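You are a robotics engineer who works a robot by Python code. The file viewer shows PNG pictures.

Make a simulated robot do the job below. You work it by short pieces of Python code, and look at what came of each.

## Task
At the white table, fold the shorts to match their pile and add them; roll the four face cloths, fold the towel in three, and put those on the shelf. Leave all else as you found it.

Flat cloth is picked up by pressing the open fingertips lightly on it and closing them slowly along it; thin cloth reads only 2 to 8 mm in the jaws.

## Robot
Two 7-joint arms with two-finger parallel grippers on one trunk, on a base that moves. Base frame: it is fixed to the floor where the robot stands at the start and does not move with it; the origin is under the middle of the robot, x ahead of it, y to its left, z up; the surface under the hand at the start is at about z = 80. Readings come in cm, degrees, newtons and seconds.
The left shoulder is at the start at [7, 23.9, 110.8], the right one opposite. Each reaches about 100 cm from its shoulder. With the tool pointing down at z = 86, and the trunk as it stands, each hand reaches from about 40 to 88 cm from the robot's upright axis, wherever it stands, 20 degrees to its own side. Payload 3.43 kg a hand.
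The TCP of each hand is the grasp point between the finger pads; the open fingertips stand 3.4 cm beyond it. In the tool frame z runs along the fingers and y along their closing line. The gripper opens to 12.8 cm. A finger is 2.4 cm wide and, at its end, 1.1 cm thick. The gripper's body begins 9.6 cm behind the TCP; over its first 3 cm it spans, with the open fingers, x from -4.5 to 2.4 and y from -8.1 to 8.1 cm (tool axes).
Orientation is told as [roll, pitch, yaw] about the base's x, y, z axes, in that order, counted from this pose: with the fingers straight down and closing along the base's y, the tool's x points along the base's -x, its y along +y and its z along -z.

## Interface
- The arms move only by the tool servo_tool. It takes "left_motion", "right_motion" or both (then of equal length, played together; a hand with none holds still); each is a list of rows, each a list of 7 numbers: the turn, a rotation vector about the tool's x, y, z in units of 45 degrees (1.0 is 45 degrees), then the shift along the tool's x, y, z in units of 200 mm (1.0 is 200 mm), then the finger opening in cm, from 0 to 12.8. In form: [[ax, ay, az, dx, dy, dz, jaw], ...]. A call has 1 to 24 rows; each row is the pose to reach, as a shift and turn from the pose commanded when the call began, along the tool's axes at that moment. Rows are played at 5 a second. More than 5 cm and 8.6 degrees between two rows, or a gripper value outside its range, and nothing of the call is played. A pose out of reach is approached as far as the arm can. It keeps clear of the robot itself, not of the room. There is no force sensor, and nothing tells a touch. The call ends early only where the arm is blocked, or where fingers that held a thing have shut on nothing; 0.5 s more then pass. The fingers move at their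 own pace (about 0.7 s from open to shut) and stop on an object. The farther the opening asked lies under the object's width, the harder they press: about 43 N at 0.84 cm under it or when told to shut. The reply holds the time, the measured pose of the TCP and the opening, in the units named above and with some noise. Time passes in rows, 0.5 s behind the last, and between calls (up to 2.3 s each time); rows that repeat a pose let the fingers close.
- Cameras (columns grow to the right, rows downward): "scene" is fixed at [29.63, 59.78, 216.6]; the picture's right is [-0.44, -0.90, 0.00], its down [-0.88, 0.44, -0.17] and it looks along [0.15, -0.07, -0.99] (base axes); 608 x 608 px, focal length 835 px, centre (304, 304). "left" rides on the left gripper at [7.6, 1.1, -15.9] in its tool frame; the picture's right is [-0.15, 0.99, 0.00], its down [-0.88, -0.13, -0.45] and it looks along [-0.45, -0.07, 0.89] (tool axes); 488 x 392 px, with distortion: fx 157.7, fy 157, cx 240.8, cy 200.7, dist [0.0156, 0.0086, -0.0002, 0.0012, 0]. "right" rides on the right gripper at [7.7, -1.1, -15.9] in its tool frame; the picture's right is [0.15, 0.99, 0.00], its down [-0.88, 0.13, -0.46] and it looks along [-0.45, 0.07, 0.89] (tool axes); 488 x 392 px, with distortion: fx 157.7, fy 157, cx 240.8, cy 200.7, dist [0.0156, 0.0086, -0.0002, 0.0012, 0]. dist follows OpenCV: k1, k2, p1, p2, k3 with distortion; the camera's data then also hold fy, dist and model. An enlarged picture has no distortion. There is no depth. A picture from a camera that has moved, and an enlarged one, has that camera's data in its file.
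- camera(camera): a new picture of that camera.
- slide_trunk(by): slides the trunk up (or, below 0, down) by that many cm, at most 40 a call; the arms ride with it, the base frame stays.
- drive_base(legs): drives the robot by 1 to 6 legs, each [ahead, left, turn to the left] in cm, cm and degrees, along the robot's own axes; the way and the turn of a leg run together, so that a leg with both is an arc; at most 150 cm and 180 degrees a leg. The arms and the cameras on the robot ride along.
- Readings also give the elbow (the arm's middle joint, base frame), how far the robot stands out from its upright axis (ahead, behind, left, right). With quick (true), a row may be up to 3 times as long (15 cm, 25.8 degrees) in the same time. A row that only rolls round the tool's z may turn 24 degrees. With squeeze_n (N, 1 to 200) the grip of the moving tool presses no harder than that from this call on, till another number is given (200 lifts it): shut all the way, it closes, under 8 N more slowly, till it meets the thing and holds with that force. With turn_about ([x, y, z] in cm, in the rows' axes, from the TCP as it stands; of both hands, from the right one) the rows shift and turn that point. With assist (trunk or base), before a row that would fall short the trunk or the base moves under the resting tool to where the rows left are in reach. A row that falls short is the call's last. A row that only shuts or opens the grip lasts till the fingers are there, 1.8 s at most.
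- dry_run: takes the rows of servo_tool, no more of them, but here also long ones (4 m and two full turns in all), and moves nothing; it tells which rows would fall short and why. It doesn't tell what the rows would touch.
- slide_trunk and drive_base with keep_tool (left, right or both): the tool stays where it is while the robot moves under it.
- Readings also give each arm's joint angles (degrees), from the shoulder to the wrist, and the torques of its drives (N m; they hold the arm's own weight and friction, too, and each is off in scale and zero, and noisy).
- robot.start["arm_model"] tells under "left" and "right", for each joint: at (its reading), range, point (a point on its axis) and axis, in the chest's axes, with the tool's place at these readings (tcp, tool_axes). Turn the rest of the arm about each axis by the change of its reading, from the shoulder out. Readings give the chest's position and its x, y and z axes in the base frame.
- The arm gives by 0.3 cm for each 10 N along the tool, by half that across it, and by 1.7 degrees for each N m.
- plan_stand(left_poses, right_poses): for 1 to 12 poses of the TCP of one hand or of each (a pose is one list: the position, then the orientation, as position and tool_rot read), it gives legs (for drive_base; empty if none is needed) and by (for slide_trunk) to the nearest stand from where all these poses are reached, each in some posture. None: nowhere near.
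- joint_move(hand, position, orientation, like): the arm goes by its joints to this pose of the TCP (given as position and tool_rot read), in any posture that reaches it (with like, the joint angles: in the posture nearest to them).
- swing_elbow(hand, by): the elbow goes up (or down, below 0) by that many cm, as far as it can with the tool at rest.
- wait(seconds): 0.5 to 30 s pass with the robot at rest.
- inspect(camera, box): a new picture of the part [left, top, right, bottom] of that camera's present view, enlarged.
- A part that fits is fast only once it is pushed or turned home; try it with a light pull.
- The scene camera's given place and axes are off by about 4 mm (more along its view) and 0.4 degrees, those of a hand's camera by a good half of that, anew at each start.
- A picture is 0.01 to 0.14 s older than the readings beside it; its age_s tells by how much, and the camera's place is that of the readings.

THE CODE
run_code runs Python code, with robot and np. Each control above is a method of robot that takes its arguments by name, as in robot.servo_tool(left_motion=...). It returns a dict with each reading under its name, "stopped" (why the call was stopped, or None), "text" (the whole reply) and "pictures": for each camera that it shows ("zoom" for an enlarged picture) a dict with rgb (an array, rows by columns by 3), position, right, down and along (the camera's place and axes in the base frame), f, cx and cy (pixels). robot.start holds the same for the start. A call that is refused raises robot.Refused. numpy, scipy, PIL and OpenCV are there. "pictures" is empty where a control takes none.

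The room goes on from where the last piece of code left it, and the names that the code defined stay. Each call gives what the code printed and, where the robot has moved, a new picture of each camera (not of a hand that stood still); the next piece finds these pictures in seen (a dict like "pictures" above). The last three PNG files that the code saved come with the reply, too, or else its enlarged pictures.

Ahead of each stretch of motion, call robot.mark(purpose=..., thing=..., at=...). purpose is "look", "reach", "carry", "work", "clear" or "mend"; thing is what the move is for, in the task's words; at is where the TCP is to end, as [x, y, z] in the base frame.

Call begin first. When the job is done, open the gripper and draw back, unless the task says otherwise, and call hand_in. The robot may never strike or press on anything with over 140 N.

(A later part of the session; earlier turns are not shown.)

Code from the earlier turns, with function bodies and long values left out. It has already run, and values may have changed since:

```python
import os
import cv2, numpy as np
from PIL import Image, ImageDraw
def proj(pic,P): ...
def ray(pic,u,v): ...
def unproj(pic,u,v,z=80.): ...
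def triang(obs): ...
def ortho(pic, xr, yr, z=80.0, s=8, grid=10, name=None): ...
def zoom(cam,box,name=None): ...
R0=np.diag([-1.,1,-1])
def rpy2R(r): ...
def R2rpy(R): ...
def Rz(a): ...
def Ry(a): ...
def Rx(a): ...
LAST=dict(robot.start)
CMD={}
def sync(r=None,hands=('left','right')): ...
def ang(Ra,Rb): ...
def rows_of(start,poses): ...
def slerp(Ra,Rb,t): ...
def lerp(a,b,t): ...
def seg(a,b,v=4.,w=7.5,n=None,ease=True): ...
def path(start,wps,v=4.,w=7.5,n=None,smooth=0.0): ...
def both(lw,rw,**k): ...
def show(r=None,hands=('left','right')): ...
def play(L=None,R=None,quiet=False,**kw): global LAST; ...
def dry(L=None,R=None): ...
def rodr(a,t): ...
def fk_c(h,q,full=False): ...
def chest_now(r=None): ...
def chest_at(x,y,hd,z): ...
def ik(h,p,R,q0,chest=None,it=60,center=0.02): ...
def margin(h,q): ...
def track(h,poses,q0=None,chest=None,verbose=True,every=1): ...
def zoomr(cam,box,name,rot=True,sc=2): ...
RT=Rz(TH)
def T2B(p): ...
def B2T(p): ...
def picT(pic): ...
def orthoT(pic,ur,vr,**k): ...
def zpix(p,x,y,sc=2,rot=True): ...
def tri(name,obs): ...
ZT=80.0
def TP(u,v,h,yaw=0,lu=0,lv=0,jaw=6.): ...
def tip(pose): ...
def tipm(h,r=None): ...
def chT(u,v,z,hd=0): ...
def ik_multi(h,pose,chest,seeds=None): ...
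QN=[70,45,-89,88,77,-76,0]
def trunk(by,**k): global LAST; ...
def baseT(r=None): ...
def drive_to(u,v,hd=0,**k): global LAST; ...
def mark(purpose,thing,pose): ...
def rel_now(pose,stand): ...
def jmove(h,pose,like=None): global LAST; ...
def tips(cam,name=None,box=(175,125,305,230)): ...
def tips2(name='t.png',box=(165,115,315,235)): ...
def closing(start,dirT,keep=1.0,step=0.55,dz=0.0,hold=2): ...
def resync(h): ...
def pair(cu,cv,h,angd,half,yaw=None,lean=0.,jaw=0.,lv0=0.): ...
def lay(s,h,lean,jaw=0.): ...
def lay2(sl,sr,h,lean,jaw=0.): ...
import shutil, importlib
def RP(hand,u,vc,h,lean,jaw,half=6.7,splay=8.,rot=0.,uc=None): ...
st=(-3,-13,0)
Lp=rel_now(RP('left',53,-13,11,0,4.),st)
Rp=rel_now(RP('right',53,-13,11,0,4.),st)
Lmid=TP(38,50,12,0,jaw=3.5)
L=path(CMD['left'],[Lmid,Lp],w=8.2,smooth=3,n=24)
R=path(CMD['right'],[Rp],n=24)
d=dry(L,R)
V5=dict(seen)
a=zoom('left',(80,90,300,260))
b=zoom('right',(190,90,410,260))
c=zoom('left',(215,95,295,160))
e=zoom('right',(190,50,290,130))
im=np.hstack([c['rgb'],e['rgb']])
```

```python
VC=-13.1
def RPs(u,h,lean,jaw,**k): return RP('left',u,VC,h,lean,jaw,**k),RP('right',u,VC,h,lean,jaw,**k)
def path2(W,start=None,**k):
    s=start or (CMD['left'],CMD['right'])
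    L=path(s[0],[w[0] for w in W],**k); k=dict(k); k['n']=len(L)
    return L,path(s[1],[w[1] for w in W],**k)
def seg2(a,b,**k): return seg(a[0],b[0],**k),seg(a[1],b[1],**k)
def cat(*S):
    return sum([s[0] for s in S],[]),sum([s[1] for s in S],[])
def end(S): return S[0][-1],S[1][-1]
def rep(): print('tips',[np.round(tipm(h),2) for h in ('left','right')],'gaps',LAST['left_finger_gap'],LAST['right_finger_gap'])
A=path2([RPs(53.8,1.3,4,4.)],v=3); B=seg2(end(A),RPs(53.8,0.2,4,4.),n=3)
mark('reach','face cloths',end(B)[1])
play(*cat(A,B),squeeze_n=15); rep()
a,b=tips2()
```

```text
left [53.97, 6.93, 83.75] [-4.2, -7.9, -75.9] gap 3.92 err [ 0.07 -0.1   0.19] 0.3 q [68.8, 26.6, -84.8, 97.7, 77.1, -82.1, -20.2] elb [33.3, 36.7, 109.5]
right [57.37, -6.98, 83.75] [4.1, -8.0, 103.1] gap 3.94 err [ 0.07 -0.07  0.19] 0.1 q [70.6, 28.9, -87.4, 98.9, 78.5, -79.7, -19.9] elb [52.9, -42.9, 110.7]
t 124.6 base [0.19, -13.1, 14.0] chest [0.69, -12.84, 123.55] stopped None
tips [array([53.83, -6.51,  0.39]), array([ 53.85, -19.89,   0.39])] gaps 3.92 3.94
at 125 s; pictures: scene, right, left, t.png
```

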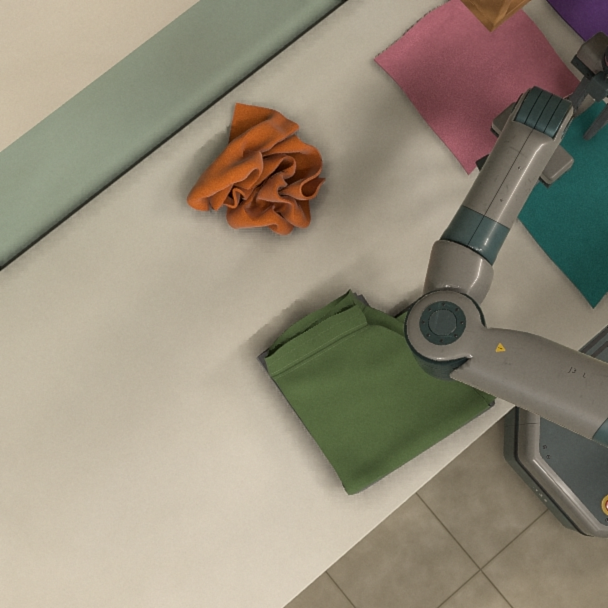

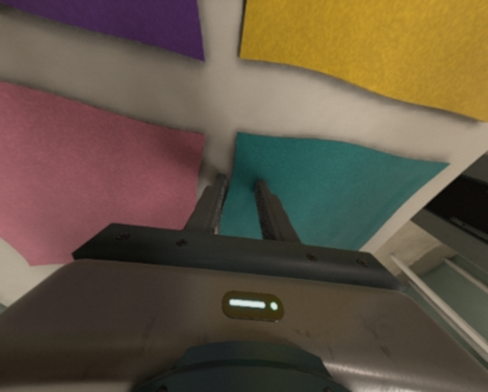

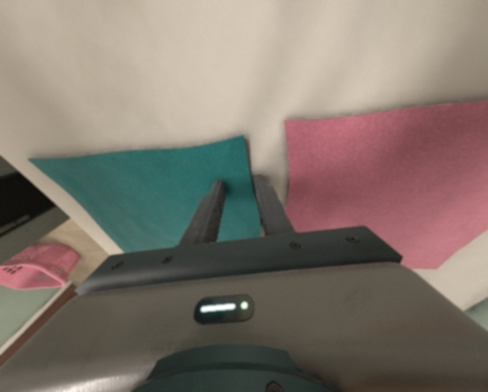

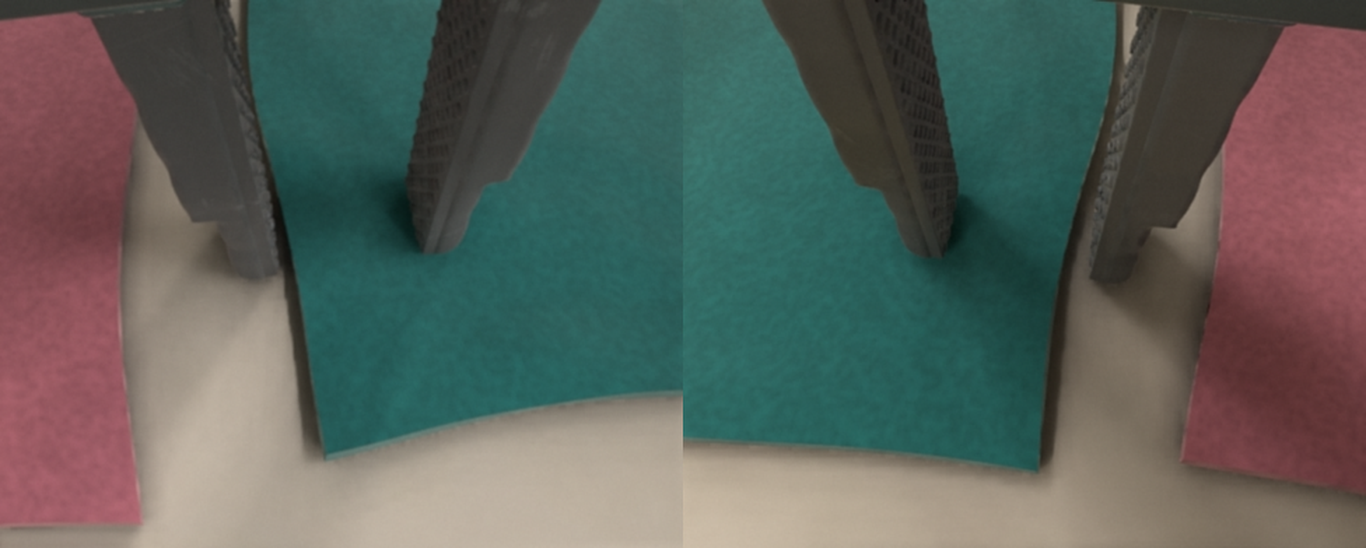

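```python
play(closing(CMD['left'],(-1,0,0),step=0.5,hold=3),closing(CMD['right'],(-1,0,0),step=0.5,hold=3),squeeze_n=15); rep()
a,b=tips2(box=(190,110,295,200))
```

```text
left [52.26, 6.5, 83.77] [-4.3, -8.0, -75.7] gap 0.5 err [ 0.06 -0.12  0.21] 0.3 q [68.2, 27.5, -84.8, 101.0, 76.4, -82.3, -17.6] elb [32.8, 37.2, 109.2]
right [55.69, -7.37, 83.76] [3.9, -8.0, 103.3] gap 0.5 err [ 0.09 -0.05  0.2 ] 0.2 q [70.0, 29.7, -87.5, 102.3, 77.4, -79.9, -17.6] elb [52.7, -43.5, 110.5]
t 128.2 base [0.19, -13.09, 14.0] chest [0.6, -12.88, 123.55] stopped None
tips [array([52.06, -6.53,  0.41]), array([ 52.13, -19.87,   0.4 ])] gaps 0.5 0.5
at 128 s; pictures: scene, right, left, t.png
```

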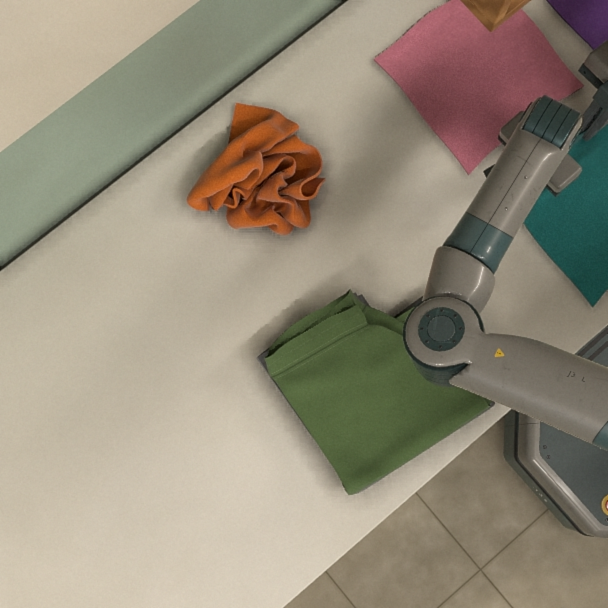

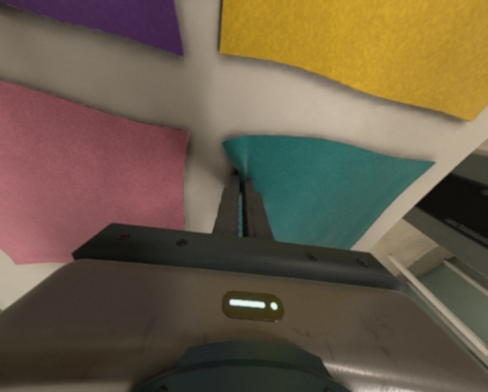

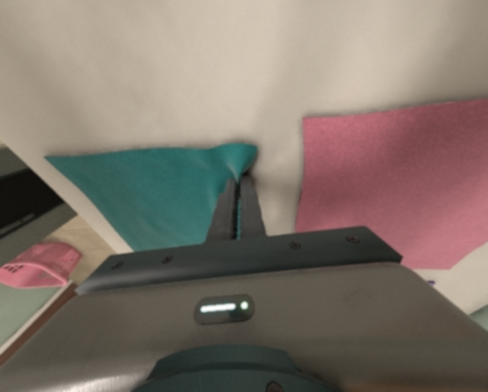

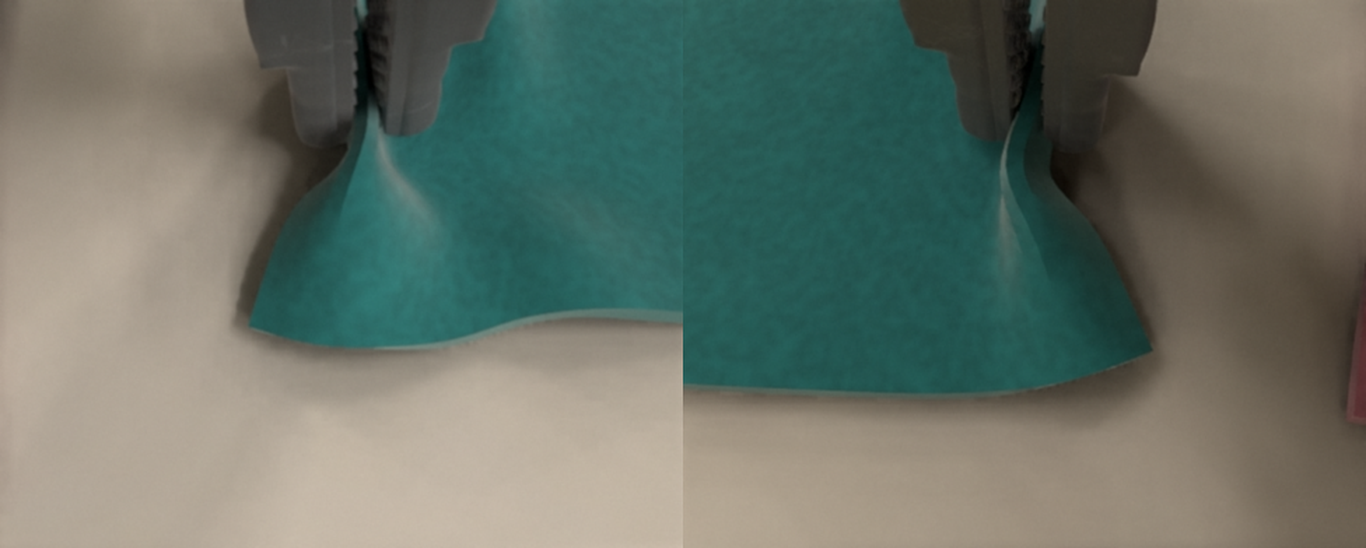

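```python
A=path2([RPs(51.2,3.0,-8,0),RPs(48.8,5.0,-25,0),RPs(45.5,4.6,-45,0),RPs(43.8,3.2,-55,0)],v=1.5,w=6,smooth=1.5)
d=dry(*A)
if 'short' not in d['text']:
    mark('work','face cloths',end(A)[1])
    play(*A); rep()
    a,b=tips2(box=(165,90,315,210))
```

```text
every row is in reach
left [41.28, 3.83, 85.18] [55.2, -4.6, -82.8] gap 0.46 err [ 0.   -0.13  0.05] 0.1 q [55.1, 26.5, -112.2, 139.7, -13.0, -106.6, 14.7] elb [28.1, 35.6, 99.9]
right [44.71, -10.03, 85.07] [-55.0, -4.8, 110.1] gap 0.46 err [ 0.04 -0.05 -0.06] 0.4 q [55.9, 28.5, -113.5, 140.6, -13.3, -106.0, 16.0] elb [47.7, -44.2, 100.6]
t 131.8 base [0.19, -13.09, 14.0] chest [0.55, -12.88, 123.57] stopped None
tips [array([43.77, -6.52,  3.25]), array([ 43.81, -19.86,   3.13])] gaps 0.46 0.46
at 132 s; pictures: scene, right, left, t.png
```

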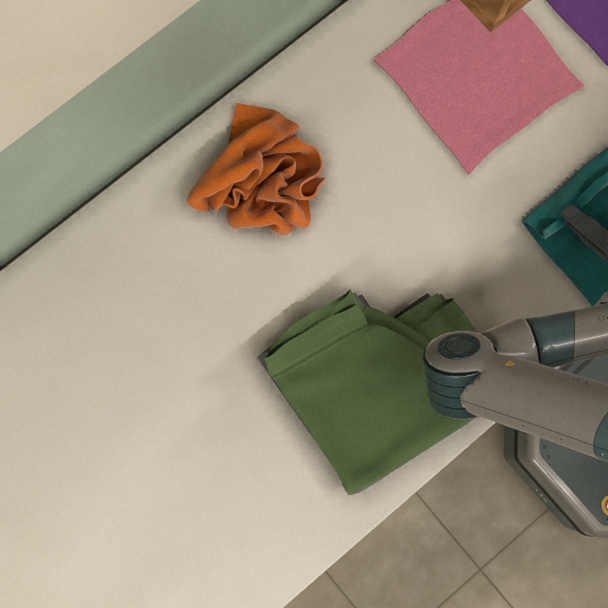

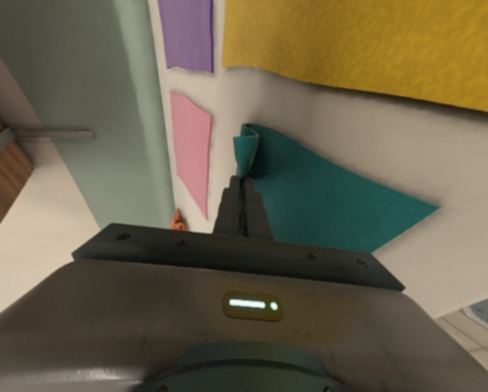

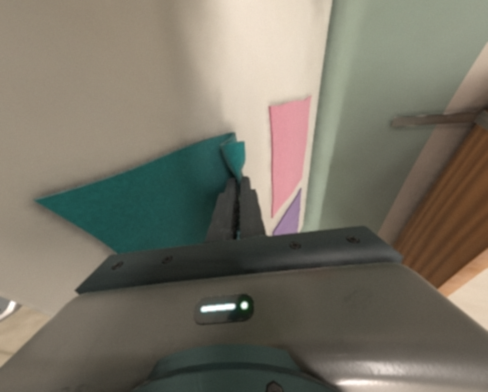

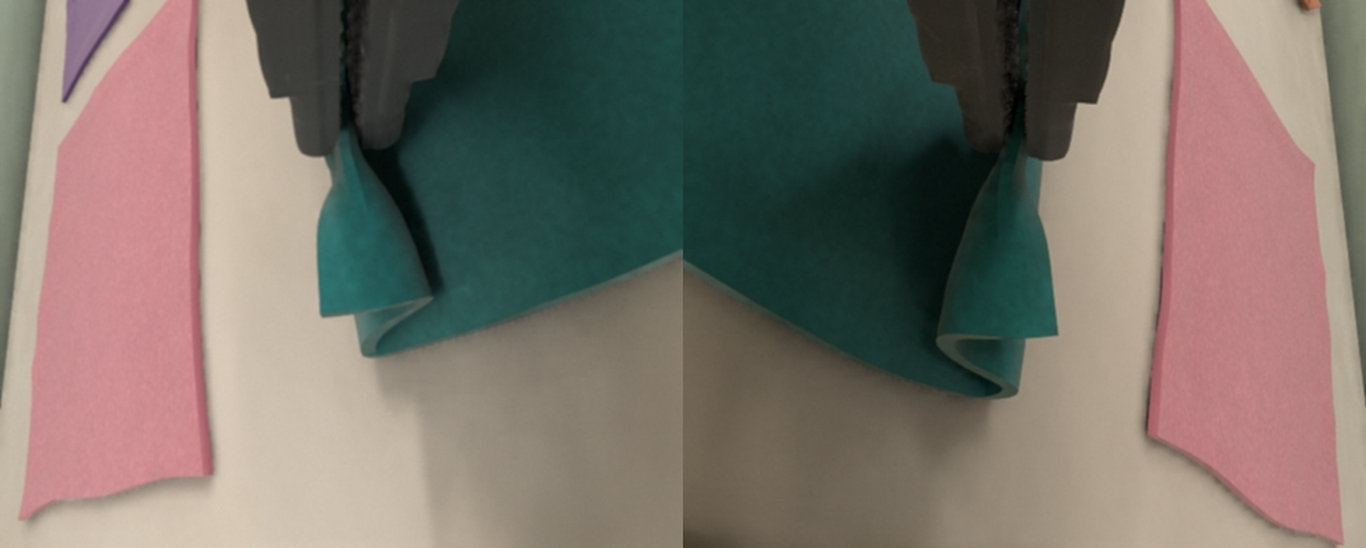

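```python
zs=zoom('scene',(500,140,608,248),'zs.png')
a,b=tips2(box=(205,110,275,170))
def sideview(pic,v,ur,hr,s=50):
    us=np.arange(ur[0],ur[1],1/s); hs=np.arange(hr[1],hr[0],-1/s); Hh,U=np.meshgrid(hs,us,indexing='ij')
    uv=proj(picT(pic),np.stack([U,np.full_like(U,v),ZT+Hh],-1)).astype(np.float32)
    im=cv2.remap(np.ascontiguousarray(pic['rgb']),uv[...,0],uv[...,1],cv2.INTER_CUBIC); ov=im.copy()
    for u in range(int(np.ceil(ur[0])),int(ur[1])+1):
        c=int((u-ur[0])*s); cv2.line(ov,(c,0),(c,im.shape[0]),(255,255,0),1)
    for h in range(int(np.ceil(hr[0])),int(hr[1])+1):
        r=int((hr[1]-h)*s); cv2.line(ov,(0,r),(im.shape[1],r),(255,255,0),1)
    im=cv2.addWeighted(im,0.8,ov,0.2,0)
    for u in range(int(np.ceil(ur[0])),int(ur[1])+1,2): cv2.putText(im,str(u),(int((u-ur[0])*s)+2,12),0,0.4,(255,255,0),1)
    for h in range(int(np.ceil(hr[0])),int(hr[1])+1): cv2.putText(im,str(h),(2,int((hr[1]-h)*s)-2),0,0.4,(255,255,0),1)
    return im
Image.fromarray(np.vstack([sideview(a,-0.1,(38,54),(-1,6)),sideview(b,-26.3,(38,54),(-1,6)),sideview(zs,-0.1,(38,54),(-1,6))])).save('sv.png')
```

```text
at 132 s; pictures: zs.png, t.png, sv.png
```

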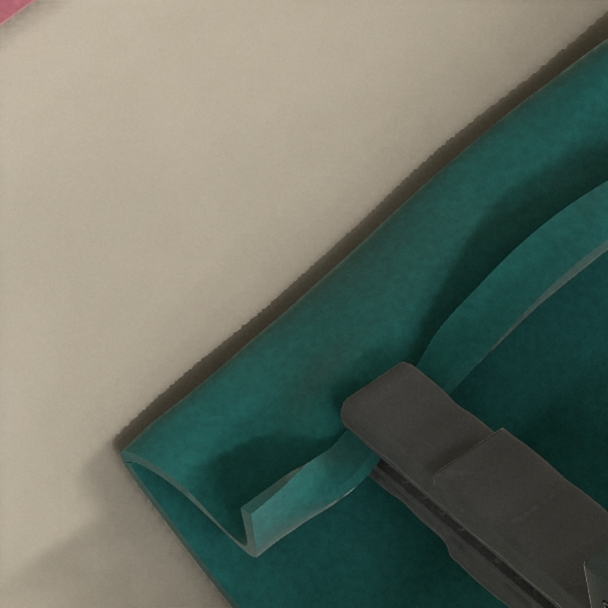

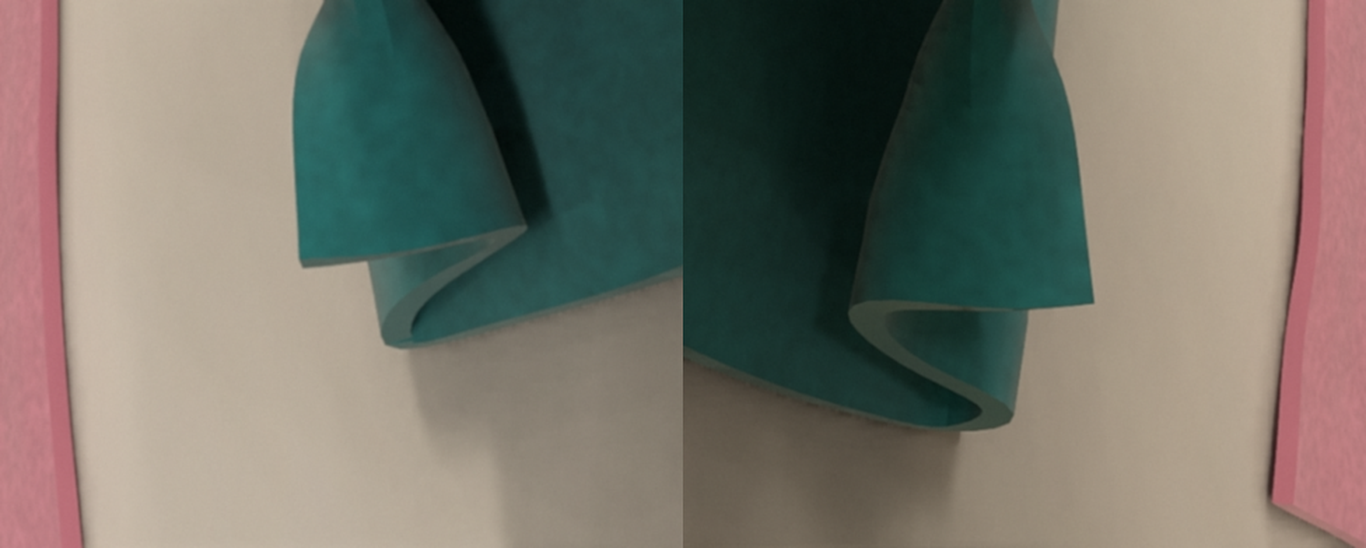

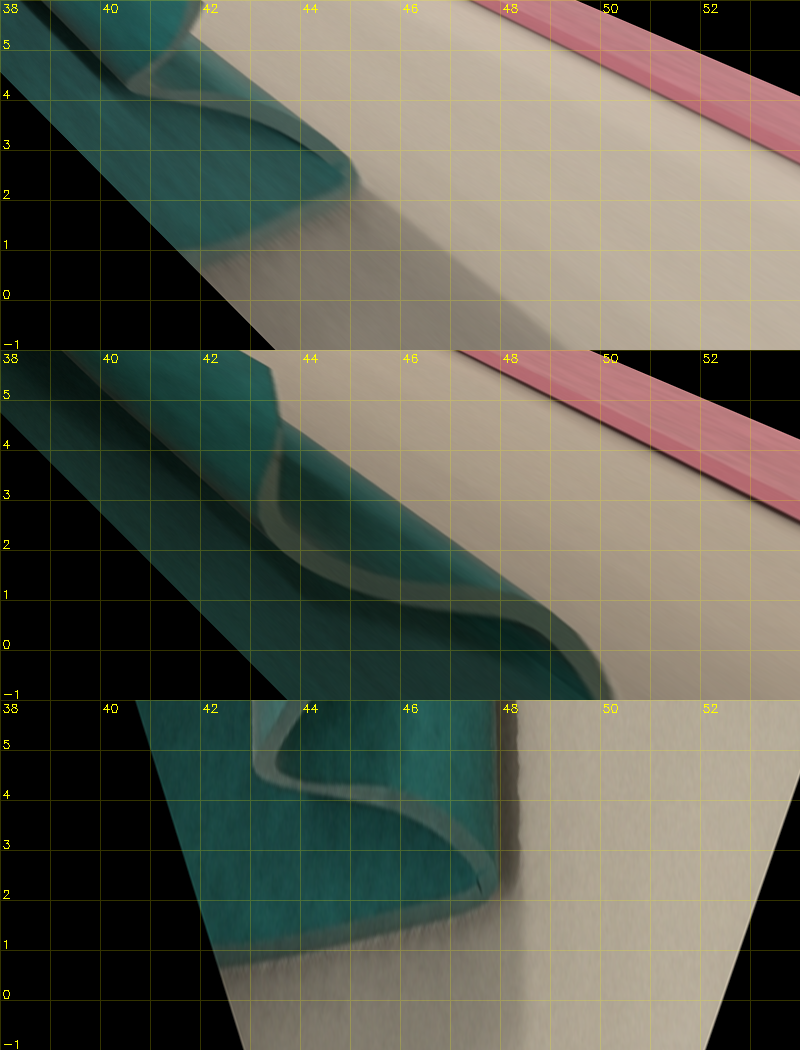

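```python
A=seg2((CMD['left'],CMD['right']),RPs(44.2,3.9,-52,2.2),n=2,ease=False)
B=path2([RPs(39,5,-35,4),RPs(33.5,4,-8,7.2),RPs(32.5,1.3,-2,7.2)],start=end(A),v=2.5,smooth=1.5)
C=seg2(end(B),RPs(32.5,0.2,-2,7.2),n=3)
S=cat(A,B,C); d=dry(*S)
if 'short' not in d['text']:
    mark('reach','face cloths',end(S)[1])
    play(*S); rep()
    a,b=tips2(box=(120,90,370,240))
```

```text
left hand would fall short: row 4, 5, 6, 7, 8, 9 (row 4: joint 4 at its end (1 is at the shoulder); short by 1.3 cm and 4.0 degrees; another posture of the arm reaches the last pose; with assist the robot looks for a place from which the rows are in reach)
right hand would fall short: row 4, 5, 6, 7, 8, 9, 10, 11 (row 4: joint 4 at its end (1 is at the shoulder); short by 2.0 cm and 7.0 degrees; another posture of the arm reaches the last pose; with assist the robot looks for a place from which the rows are in reach)
at 132 s; pictures: scene
```

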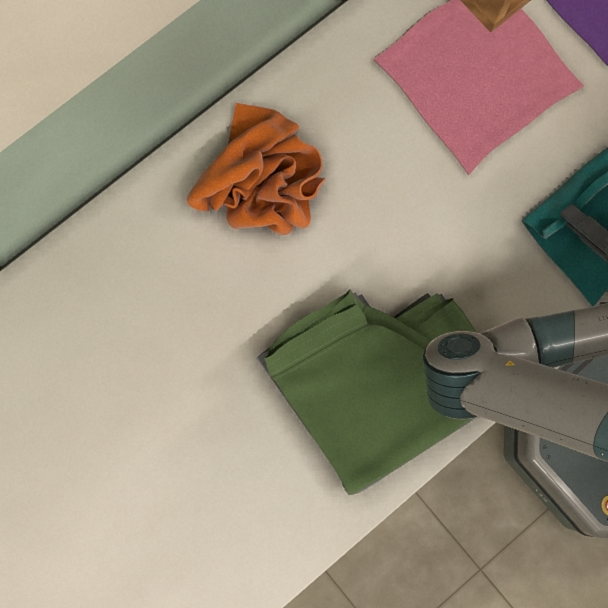

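```python
A=seg2((CMD['left'],CMD['right']),RPs(44.2,3.9,-50,2.2),n=2,ease=False)
B=path2([RPs(41,5.5,-22,4),RPs(35,4.5,-4,7.2),RPs(32.5,1.3,-2,7.2)],start=end(A),v=2.5,smooth=1.5)
C=seg2(end(B),RPs(32.5,0.2,-2,7.2),n=3)
S=cat(A,B,C); d=dry(*S)
if 'short' not in d['text']:
    mark('reach','face cloths',end(S)[1])
    play(*S); rep()
    a,b=tips2(box=(120,90,370,240))
```

```text
every row is in reach
left [32.88, 1.79, 83.7] [2.2, -7.7, -76.6] gap 7.18 err [ 0.01 -0.12  0.14] 0.3 q [58.0, 30.2, -89.1, 137.7, 55.6, -92.8, 13.7] elb [28.5, 38.1, 103.2]
right [36.32, -12.05, 83.72] [-2.3, -8.3, 103.7] gap 7.15 err [ 0.06 -0.02  0.16] 0.5 q [60.1, 33.0, -91.6, 138.9, 55.4, -89.5, 14.6] elb [49.4, -46.6, 104.7]
t 134.9 base [0.19, -13.09, 14.0] chest [0.53, -12.87, 123.6] stopped None
tips [array([32.5 , -6.5 ,  0.33]), array([ 32.57, -19.81,   0.36])] gaps 7.18 7.15
at 135 s; pictures: scene, right, left, t.png
```

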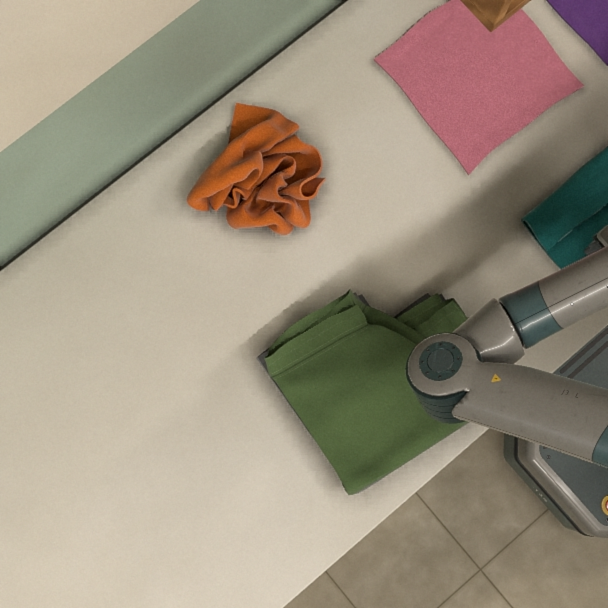

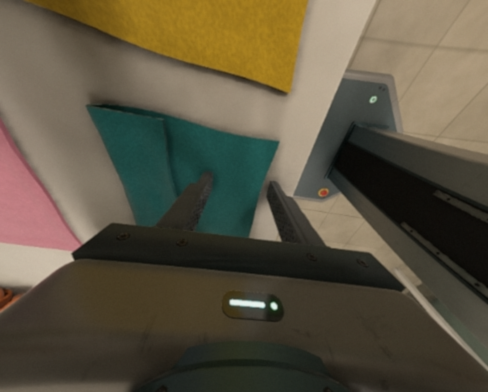

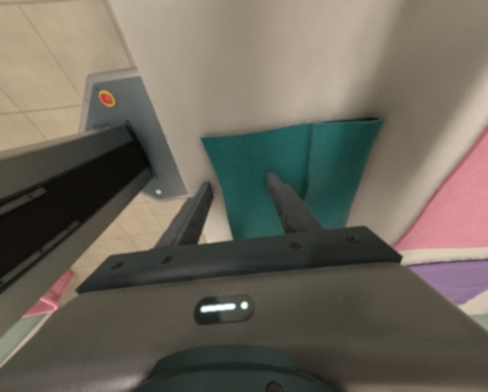

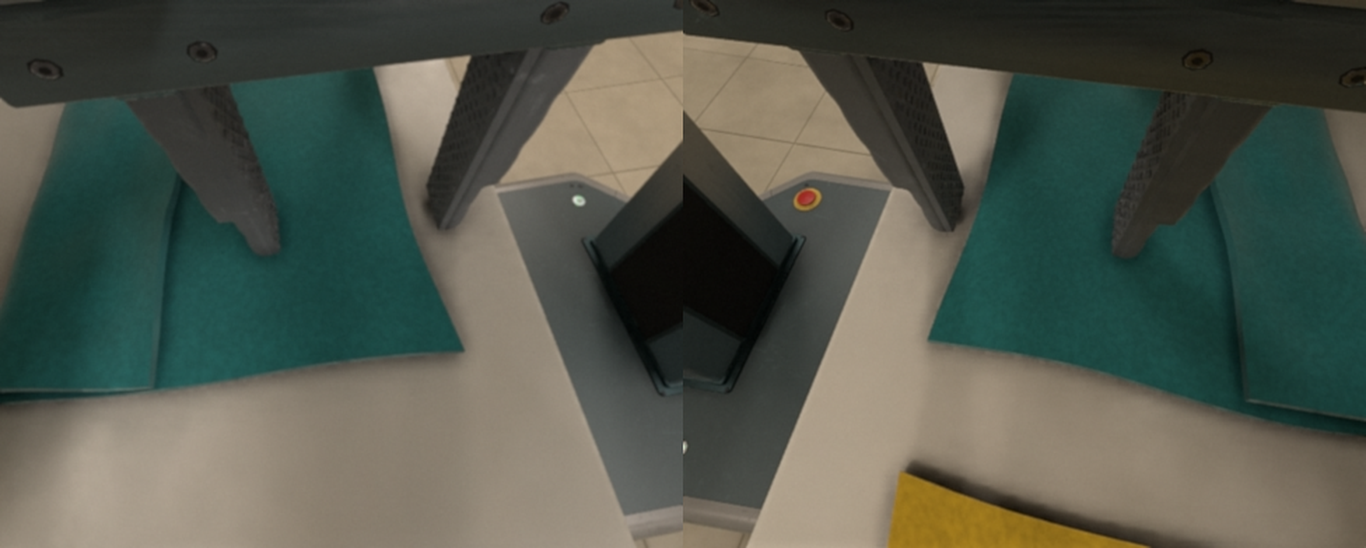

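```python
A=seg2((CMD['left'],CMD['right']),RPs(32.5,0.15,-0.8,7.2),n=1)
S=cat(A,(closing(A[0][-1],(1,0,0),step=0.65,hold=3),closing(A[1][-1],(1,0,0),step=0.65,hold=3)))
play(*S,squeeze_n=15); rep()
a,b=tips2(box=(180,100,305,205))
```

```text
left [36.28, 2.64, 83.78] [1.1, -8.2, -76.3] gap 0.58 err [ 0.09 -0.08  0.26] 0.4 q [59.7, 31.3, -87.0, 132.3, 59.6, -89.6, 8.1] elb [28.6, 38.8, 104.4]
right [39.7, -11.21, 83.83] [-0.9, -8.1, 104.0] gap 0.64 err [0.12 0.01 0.31] 0.2 q [62.1, 33.6, -89.7, 133.1, 60.4, -86.8, 8.4] elb [50.0, -46.8, 106.1]
t 140.3 base [0.18, -13.09, 14.0] chest [0.48, -12.88, 123.58] stopped None
tips [array([35.94, -6.51,  0.42]), array([ 35.97, -19.81,   0.46])] gaps 0.58 0.64
at 140 s; pictures: scene, right, left, t.png
```

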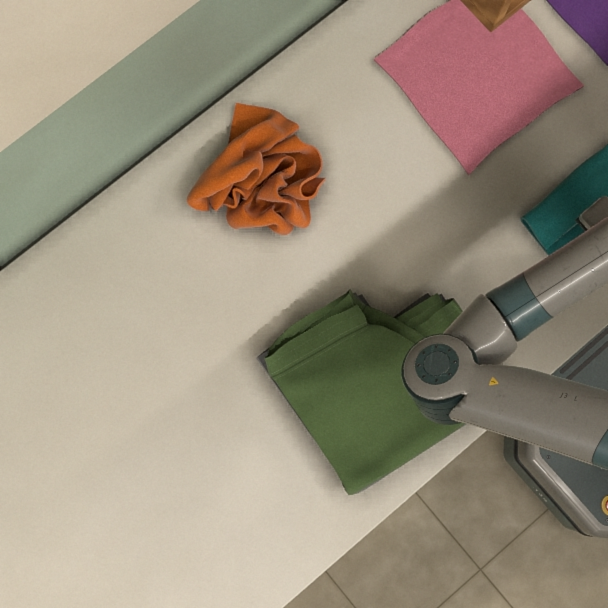

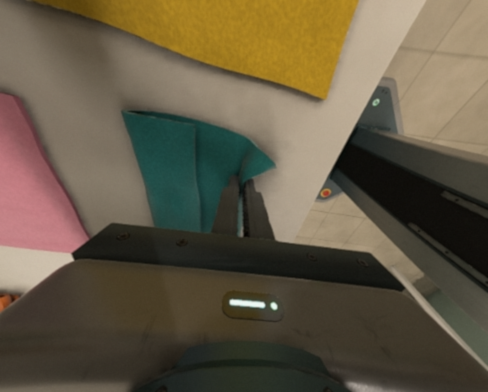

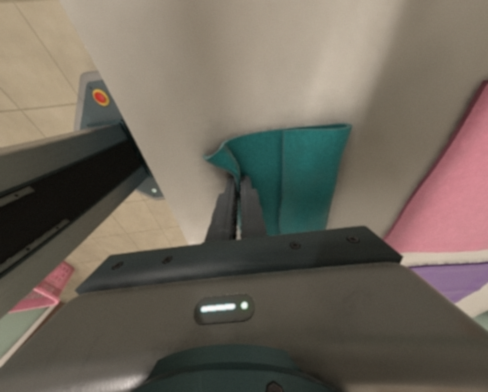

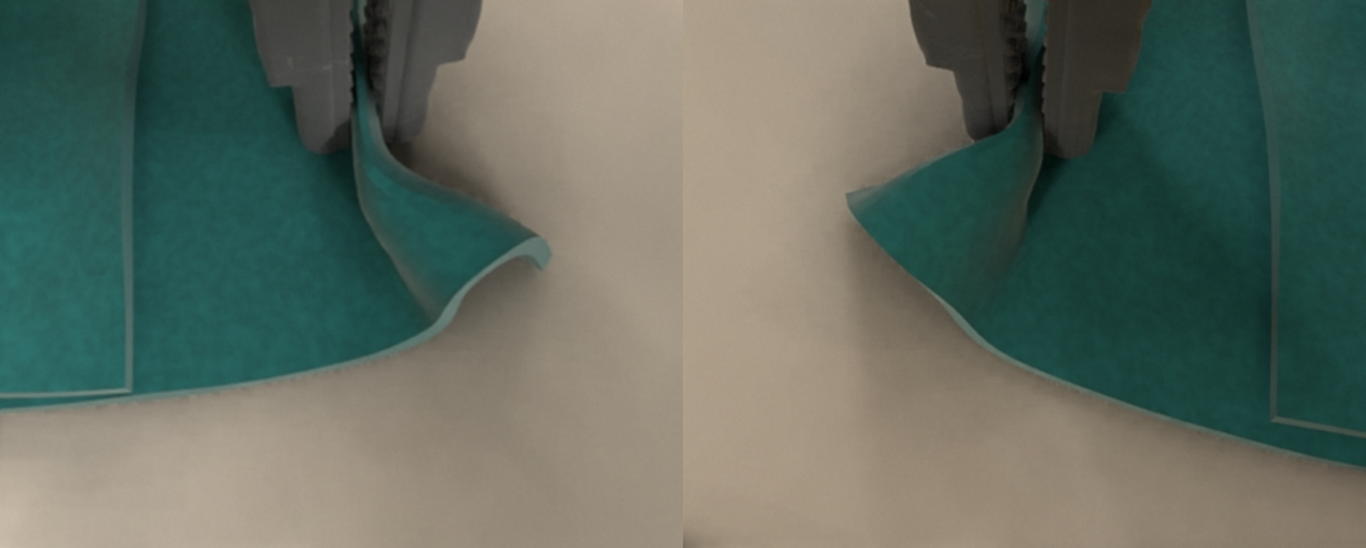

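```python
A=path2([RPs(36.5,10,0,0),RPs(37.5,22,0,0)],v=2.8,smooth=2)
d=dry(*A)
if 'short' not in d['text']:
    mark('work','face cloths',RPs(54,2,-60,0)[1])
    play(*A); rep()
    a,b=tips2(box=(180,70,305,205))
```

```text
every row is in reach
left [37.82, 3.02, 105.32] [0.1, -8.0, -76.5] gap 0.56 err [-0.02 -0.1  -0.05] 0.2 q [81.3, 28.1, -69.7, 135.1, 93.6, -99.2, 15.5] elb [34.8, 38.3, 118.8]
right [41.25, -10.91, 105.3] [0.0, -8.1, 103.8] gap 0.54 err [ 0.02 -0.09 -0.07] 0.1 q [83.8, 31.4, -72.4, 136.3, 94.4, -95.9, 14.7] elb [54.4, -44.4, 120.5]
t 143.5 base [0.19, -13.09, 14.0] chest [0.64, -12.85, 123.57] stopped None
tips [array([37.46, -6.49, 21.95]), array([ 37.49, -19.89,  21.93])] gaps 0.56 0.54
at 144 s; pictures: scene, right, left, t.png
```

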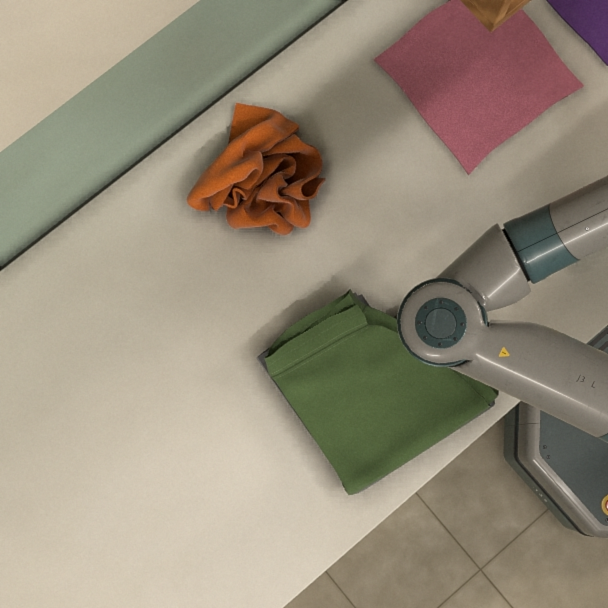

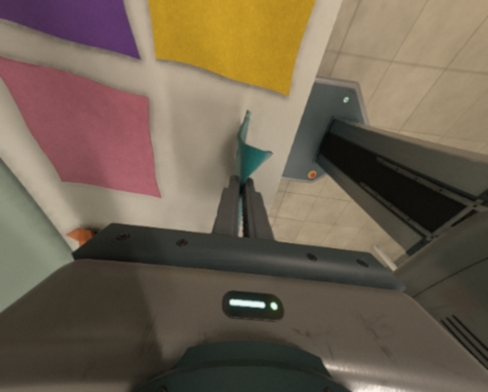

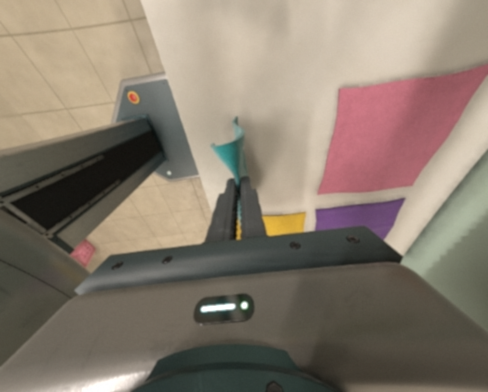

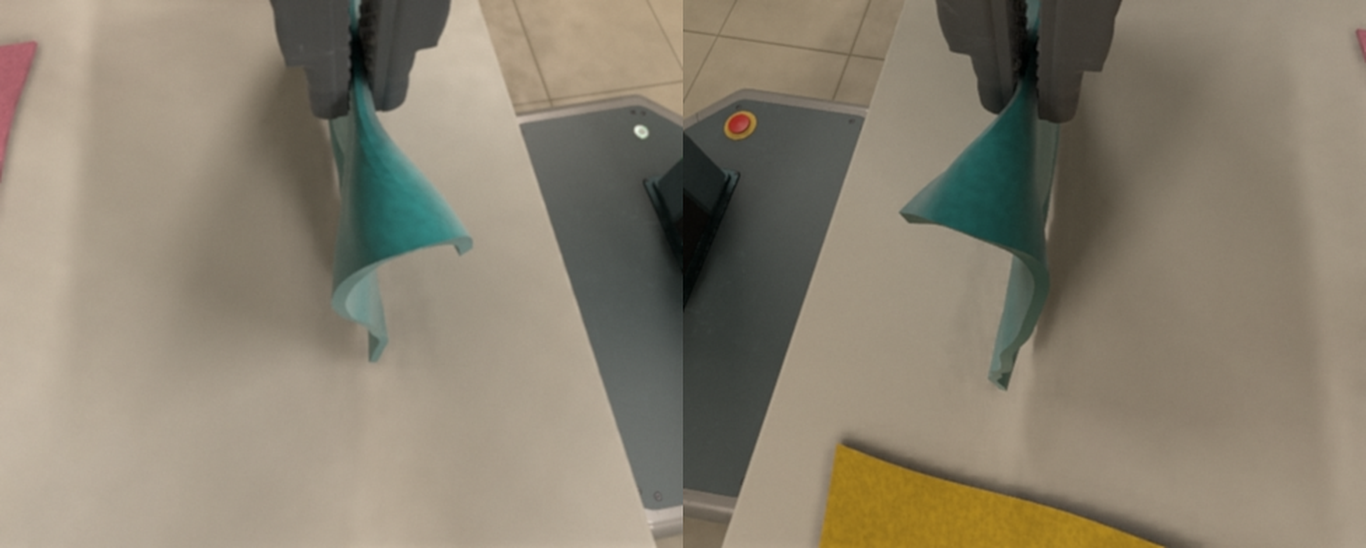

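```python
A=path2([RPs(41,19,0,0),RPs(47,14,-3,0),RPs(53,7.5,-10,0),RPs(56.3,3.4,-22,0)],v=2.4,smooth=2)
B=path2([RPs(56.4,2.9,-45,0),RPs(55.6,2.0,-64,0)],start=end(A),v=1,w=6.5)
S=cat(A,B); d=dry(*S)
if 'short' not in d['text']:
    play(*S); rep()
    a,b=tips2(box=(180,100,305,205))
    zs=zoom('scene',(470,90,608,228),'zs.png')
```

```text
every row is in reach
left [52.39, 6.63, 83.46] [64.2, -3.5, -83.7] gap 0.54 err [-0.09 -0.06 -0.02] 0.2 q [50.7, 30.9, -100.1, 123.7, -19.7, -86.7, 7.2] elb [25.0, 37.8, 98.8]
right [55.94, -7.28, 83.4] [-64.2, -3.4, 110.9] gap 0.54 err [ 0.06 -0.03 -0.08] 0.1 q [51.3, 32.8, -101.0, 124.4, -19.8, -86.3, 8.4] elb [45.9, -47.4, 99.5]
t 150.3 base [0.19, -13.09, 14.0] chest [0.57, -12.86, 123.53] stopped None
tips [array([55.49, -6.44,  1.98]), array([ 55.65, -19.84,   1.92])] gaps 0.54 0.54
at 151 s; pictures: scene, right, left, t.png, zs.png
```

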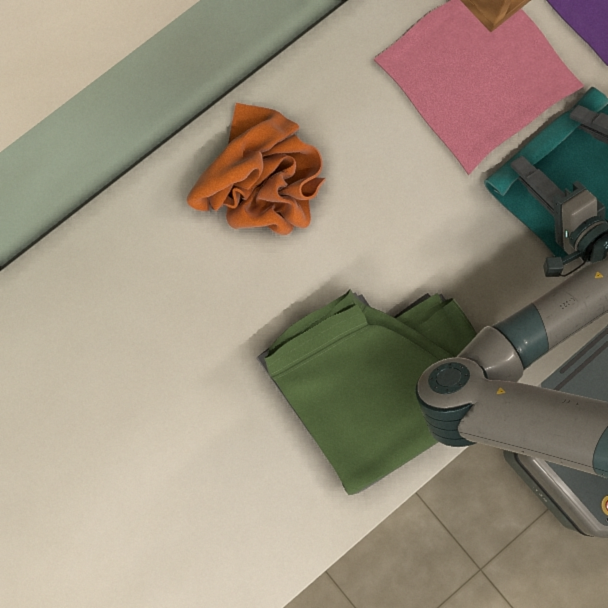

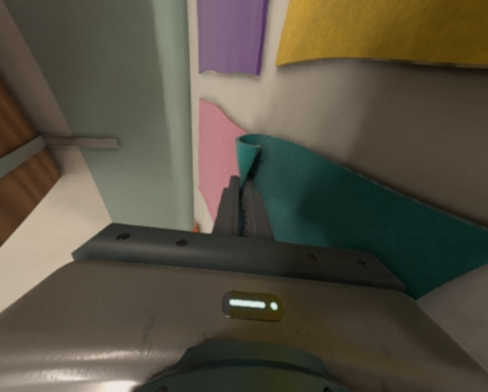

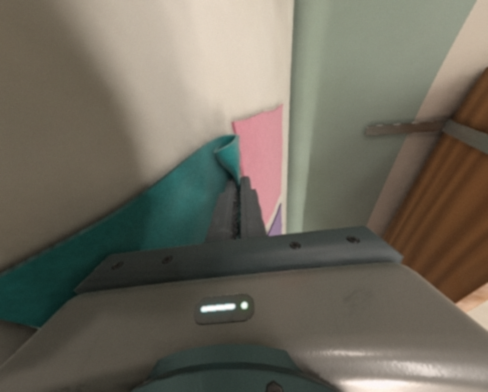

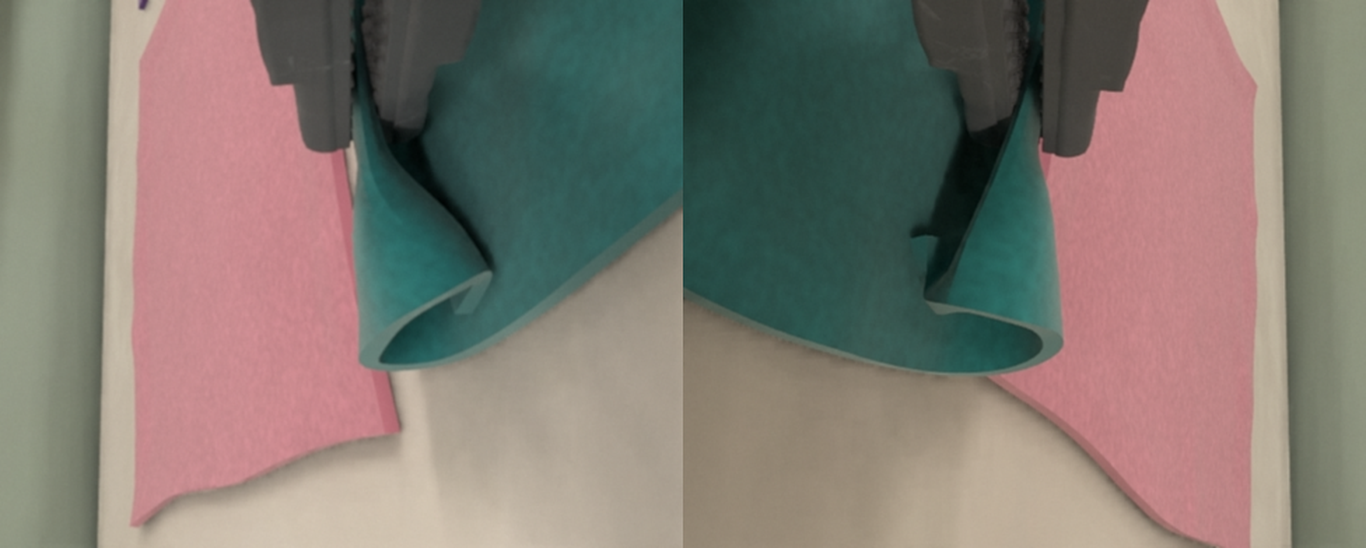

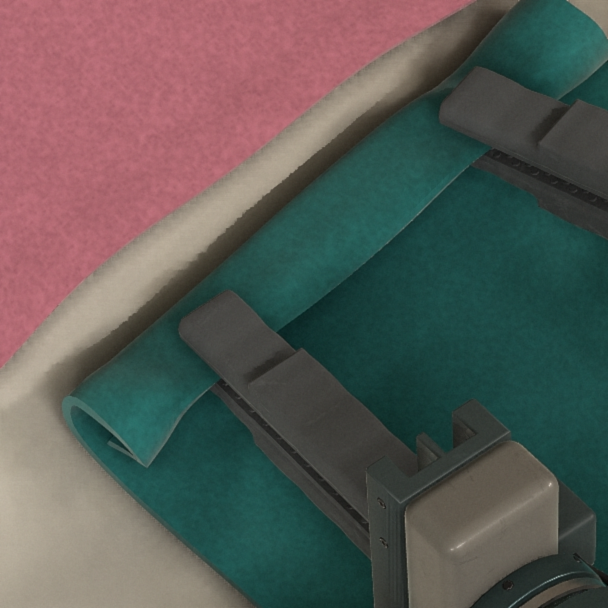

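```python
def FP(fu,fh,lean,jaw,which,**k):
    """pose pair given the pad-tip position (fu,fh) of the 'front' (robot side) or 'rear' finger"""
    a=np.radians(lean); s=-1 if which=='front' else 1
    # closing direction toward the rear finger: (cos a, -sin a) in (u,h)
    return RPs(fu-s*jaw/2*np.cos(a),fh+s*jaw/2*np.sin(a),lean,jaw,**k)
def padtips(P):
    p,Rr,j=P; t=tip(P); y=B2T(Rr[:,1]); y=y*np.sign(y[0]); return np.round((t-y*j/2)[[0,2]],2),np.round((t+y*j/2)[[0,2]],2)
A=path2([FP(55.45,1.7,-64,1.4,'front')],n=2)
B=path2([FP(55.0,1.6,-63,2.6,'front'),FP(51.0,1.5,-58,4.5,'front')],start=end(A),n=7)
S=cat(A,B); d=dry(*S)
if 'short' not in d['text']:
    mark('work','face cloths',end(S)[1])
    play(*S); rep()
    a,b=tips2(box=(170,95,315,210))
    zs=zoom('scene',(470,90,608,228),'zs.png')
```

```text
every row is in reach
left [49.32, 5.84, 85.18] [58.2, -4.3, -82.9] gap 4.51 err [-0.02 -0.08 -0.01] 0.2 q [50.8, 31.0, -97.7, 130.6, -12.2, -92.5, 4.5] elb [25.1, 37.8, 99.0]
right [52.8, -8.09, 85.09] [-58.6, -4.3, 110.7] gap 4.53 err [ 0.07 -0.07 -0.1 ] 0.4 q [52.2, 33.2, -99.9, 131.4, -12.8, -91.4, 6.5] elb [46.3, -47.6, 100.1]
t 152.8 base [0.19, -13.09, 14.0] chest [0.56, -12.88, 123.55] stopped None
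tips [array([52.16, -6.47,  3.39]), array([ 52.25, -19.87,   3.32])] gaps 4.51 4.53
at 153 s; pictures: scene, right, left, t.png, zs.png
```

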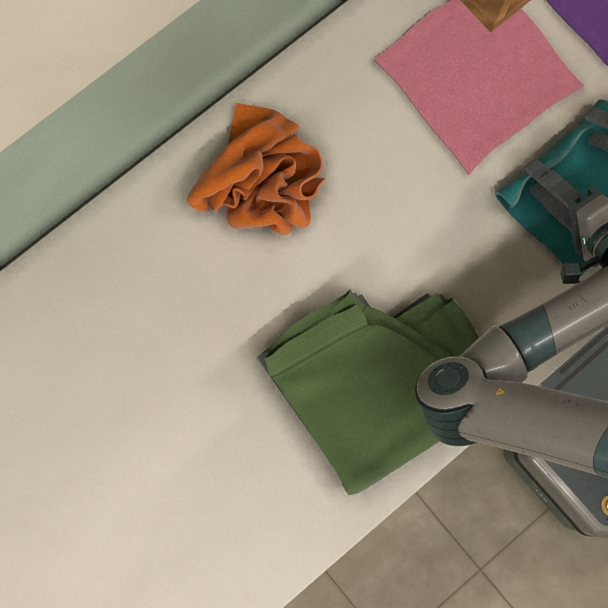

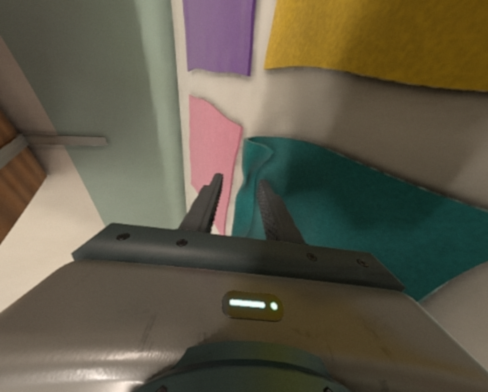

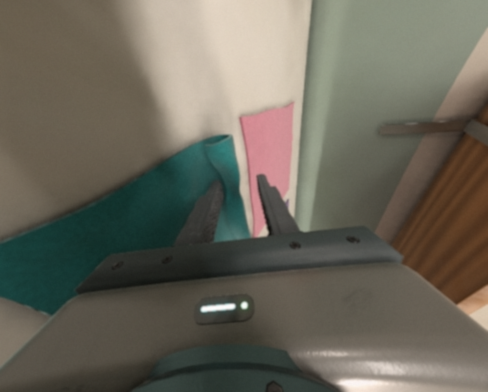

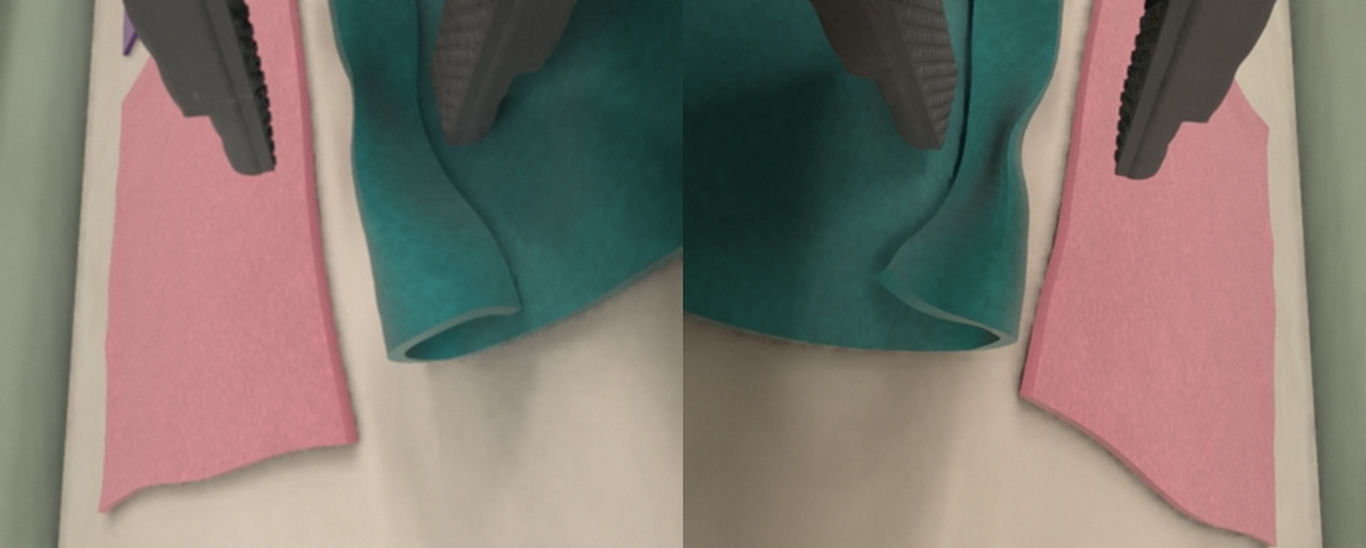

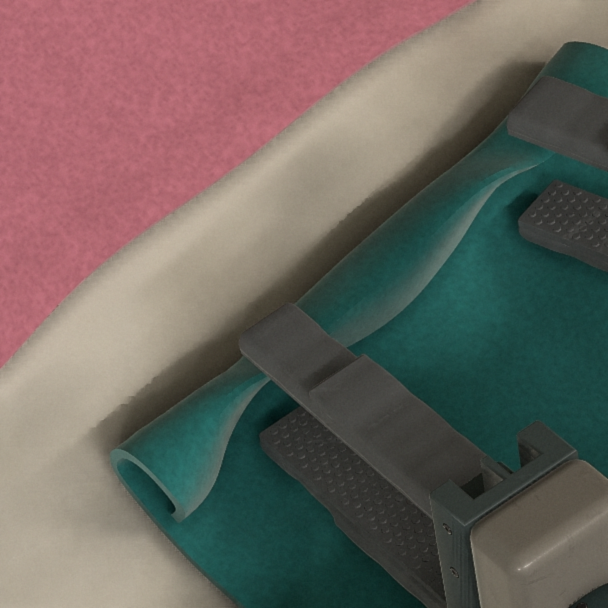

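```python
orthoT(zs,(44,62),(-28,4),z=81,name='o1.png',s=30,grid=2)
a=zoom('left',(190,120,270,250)); b=zoom('right',(210,120,290,250))
im=np.hstack([np.rot90(a['rgb'],1),np.rot90(b['rgb'],-1)]); Image.fromarray(im).resize((im.shape[1]*3//2,im.shape[0]*3//2),Image.LANCZOS).save('t.png')
```

```text
at 153 s; pictures: o1.png, t.png
```

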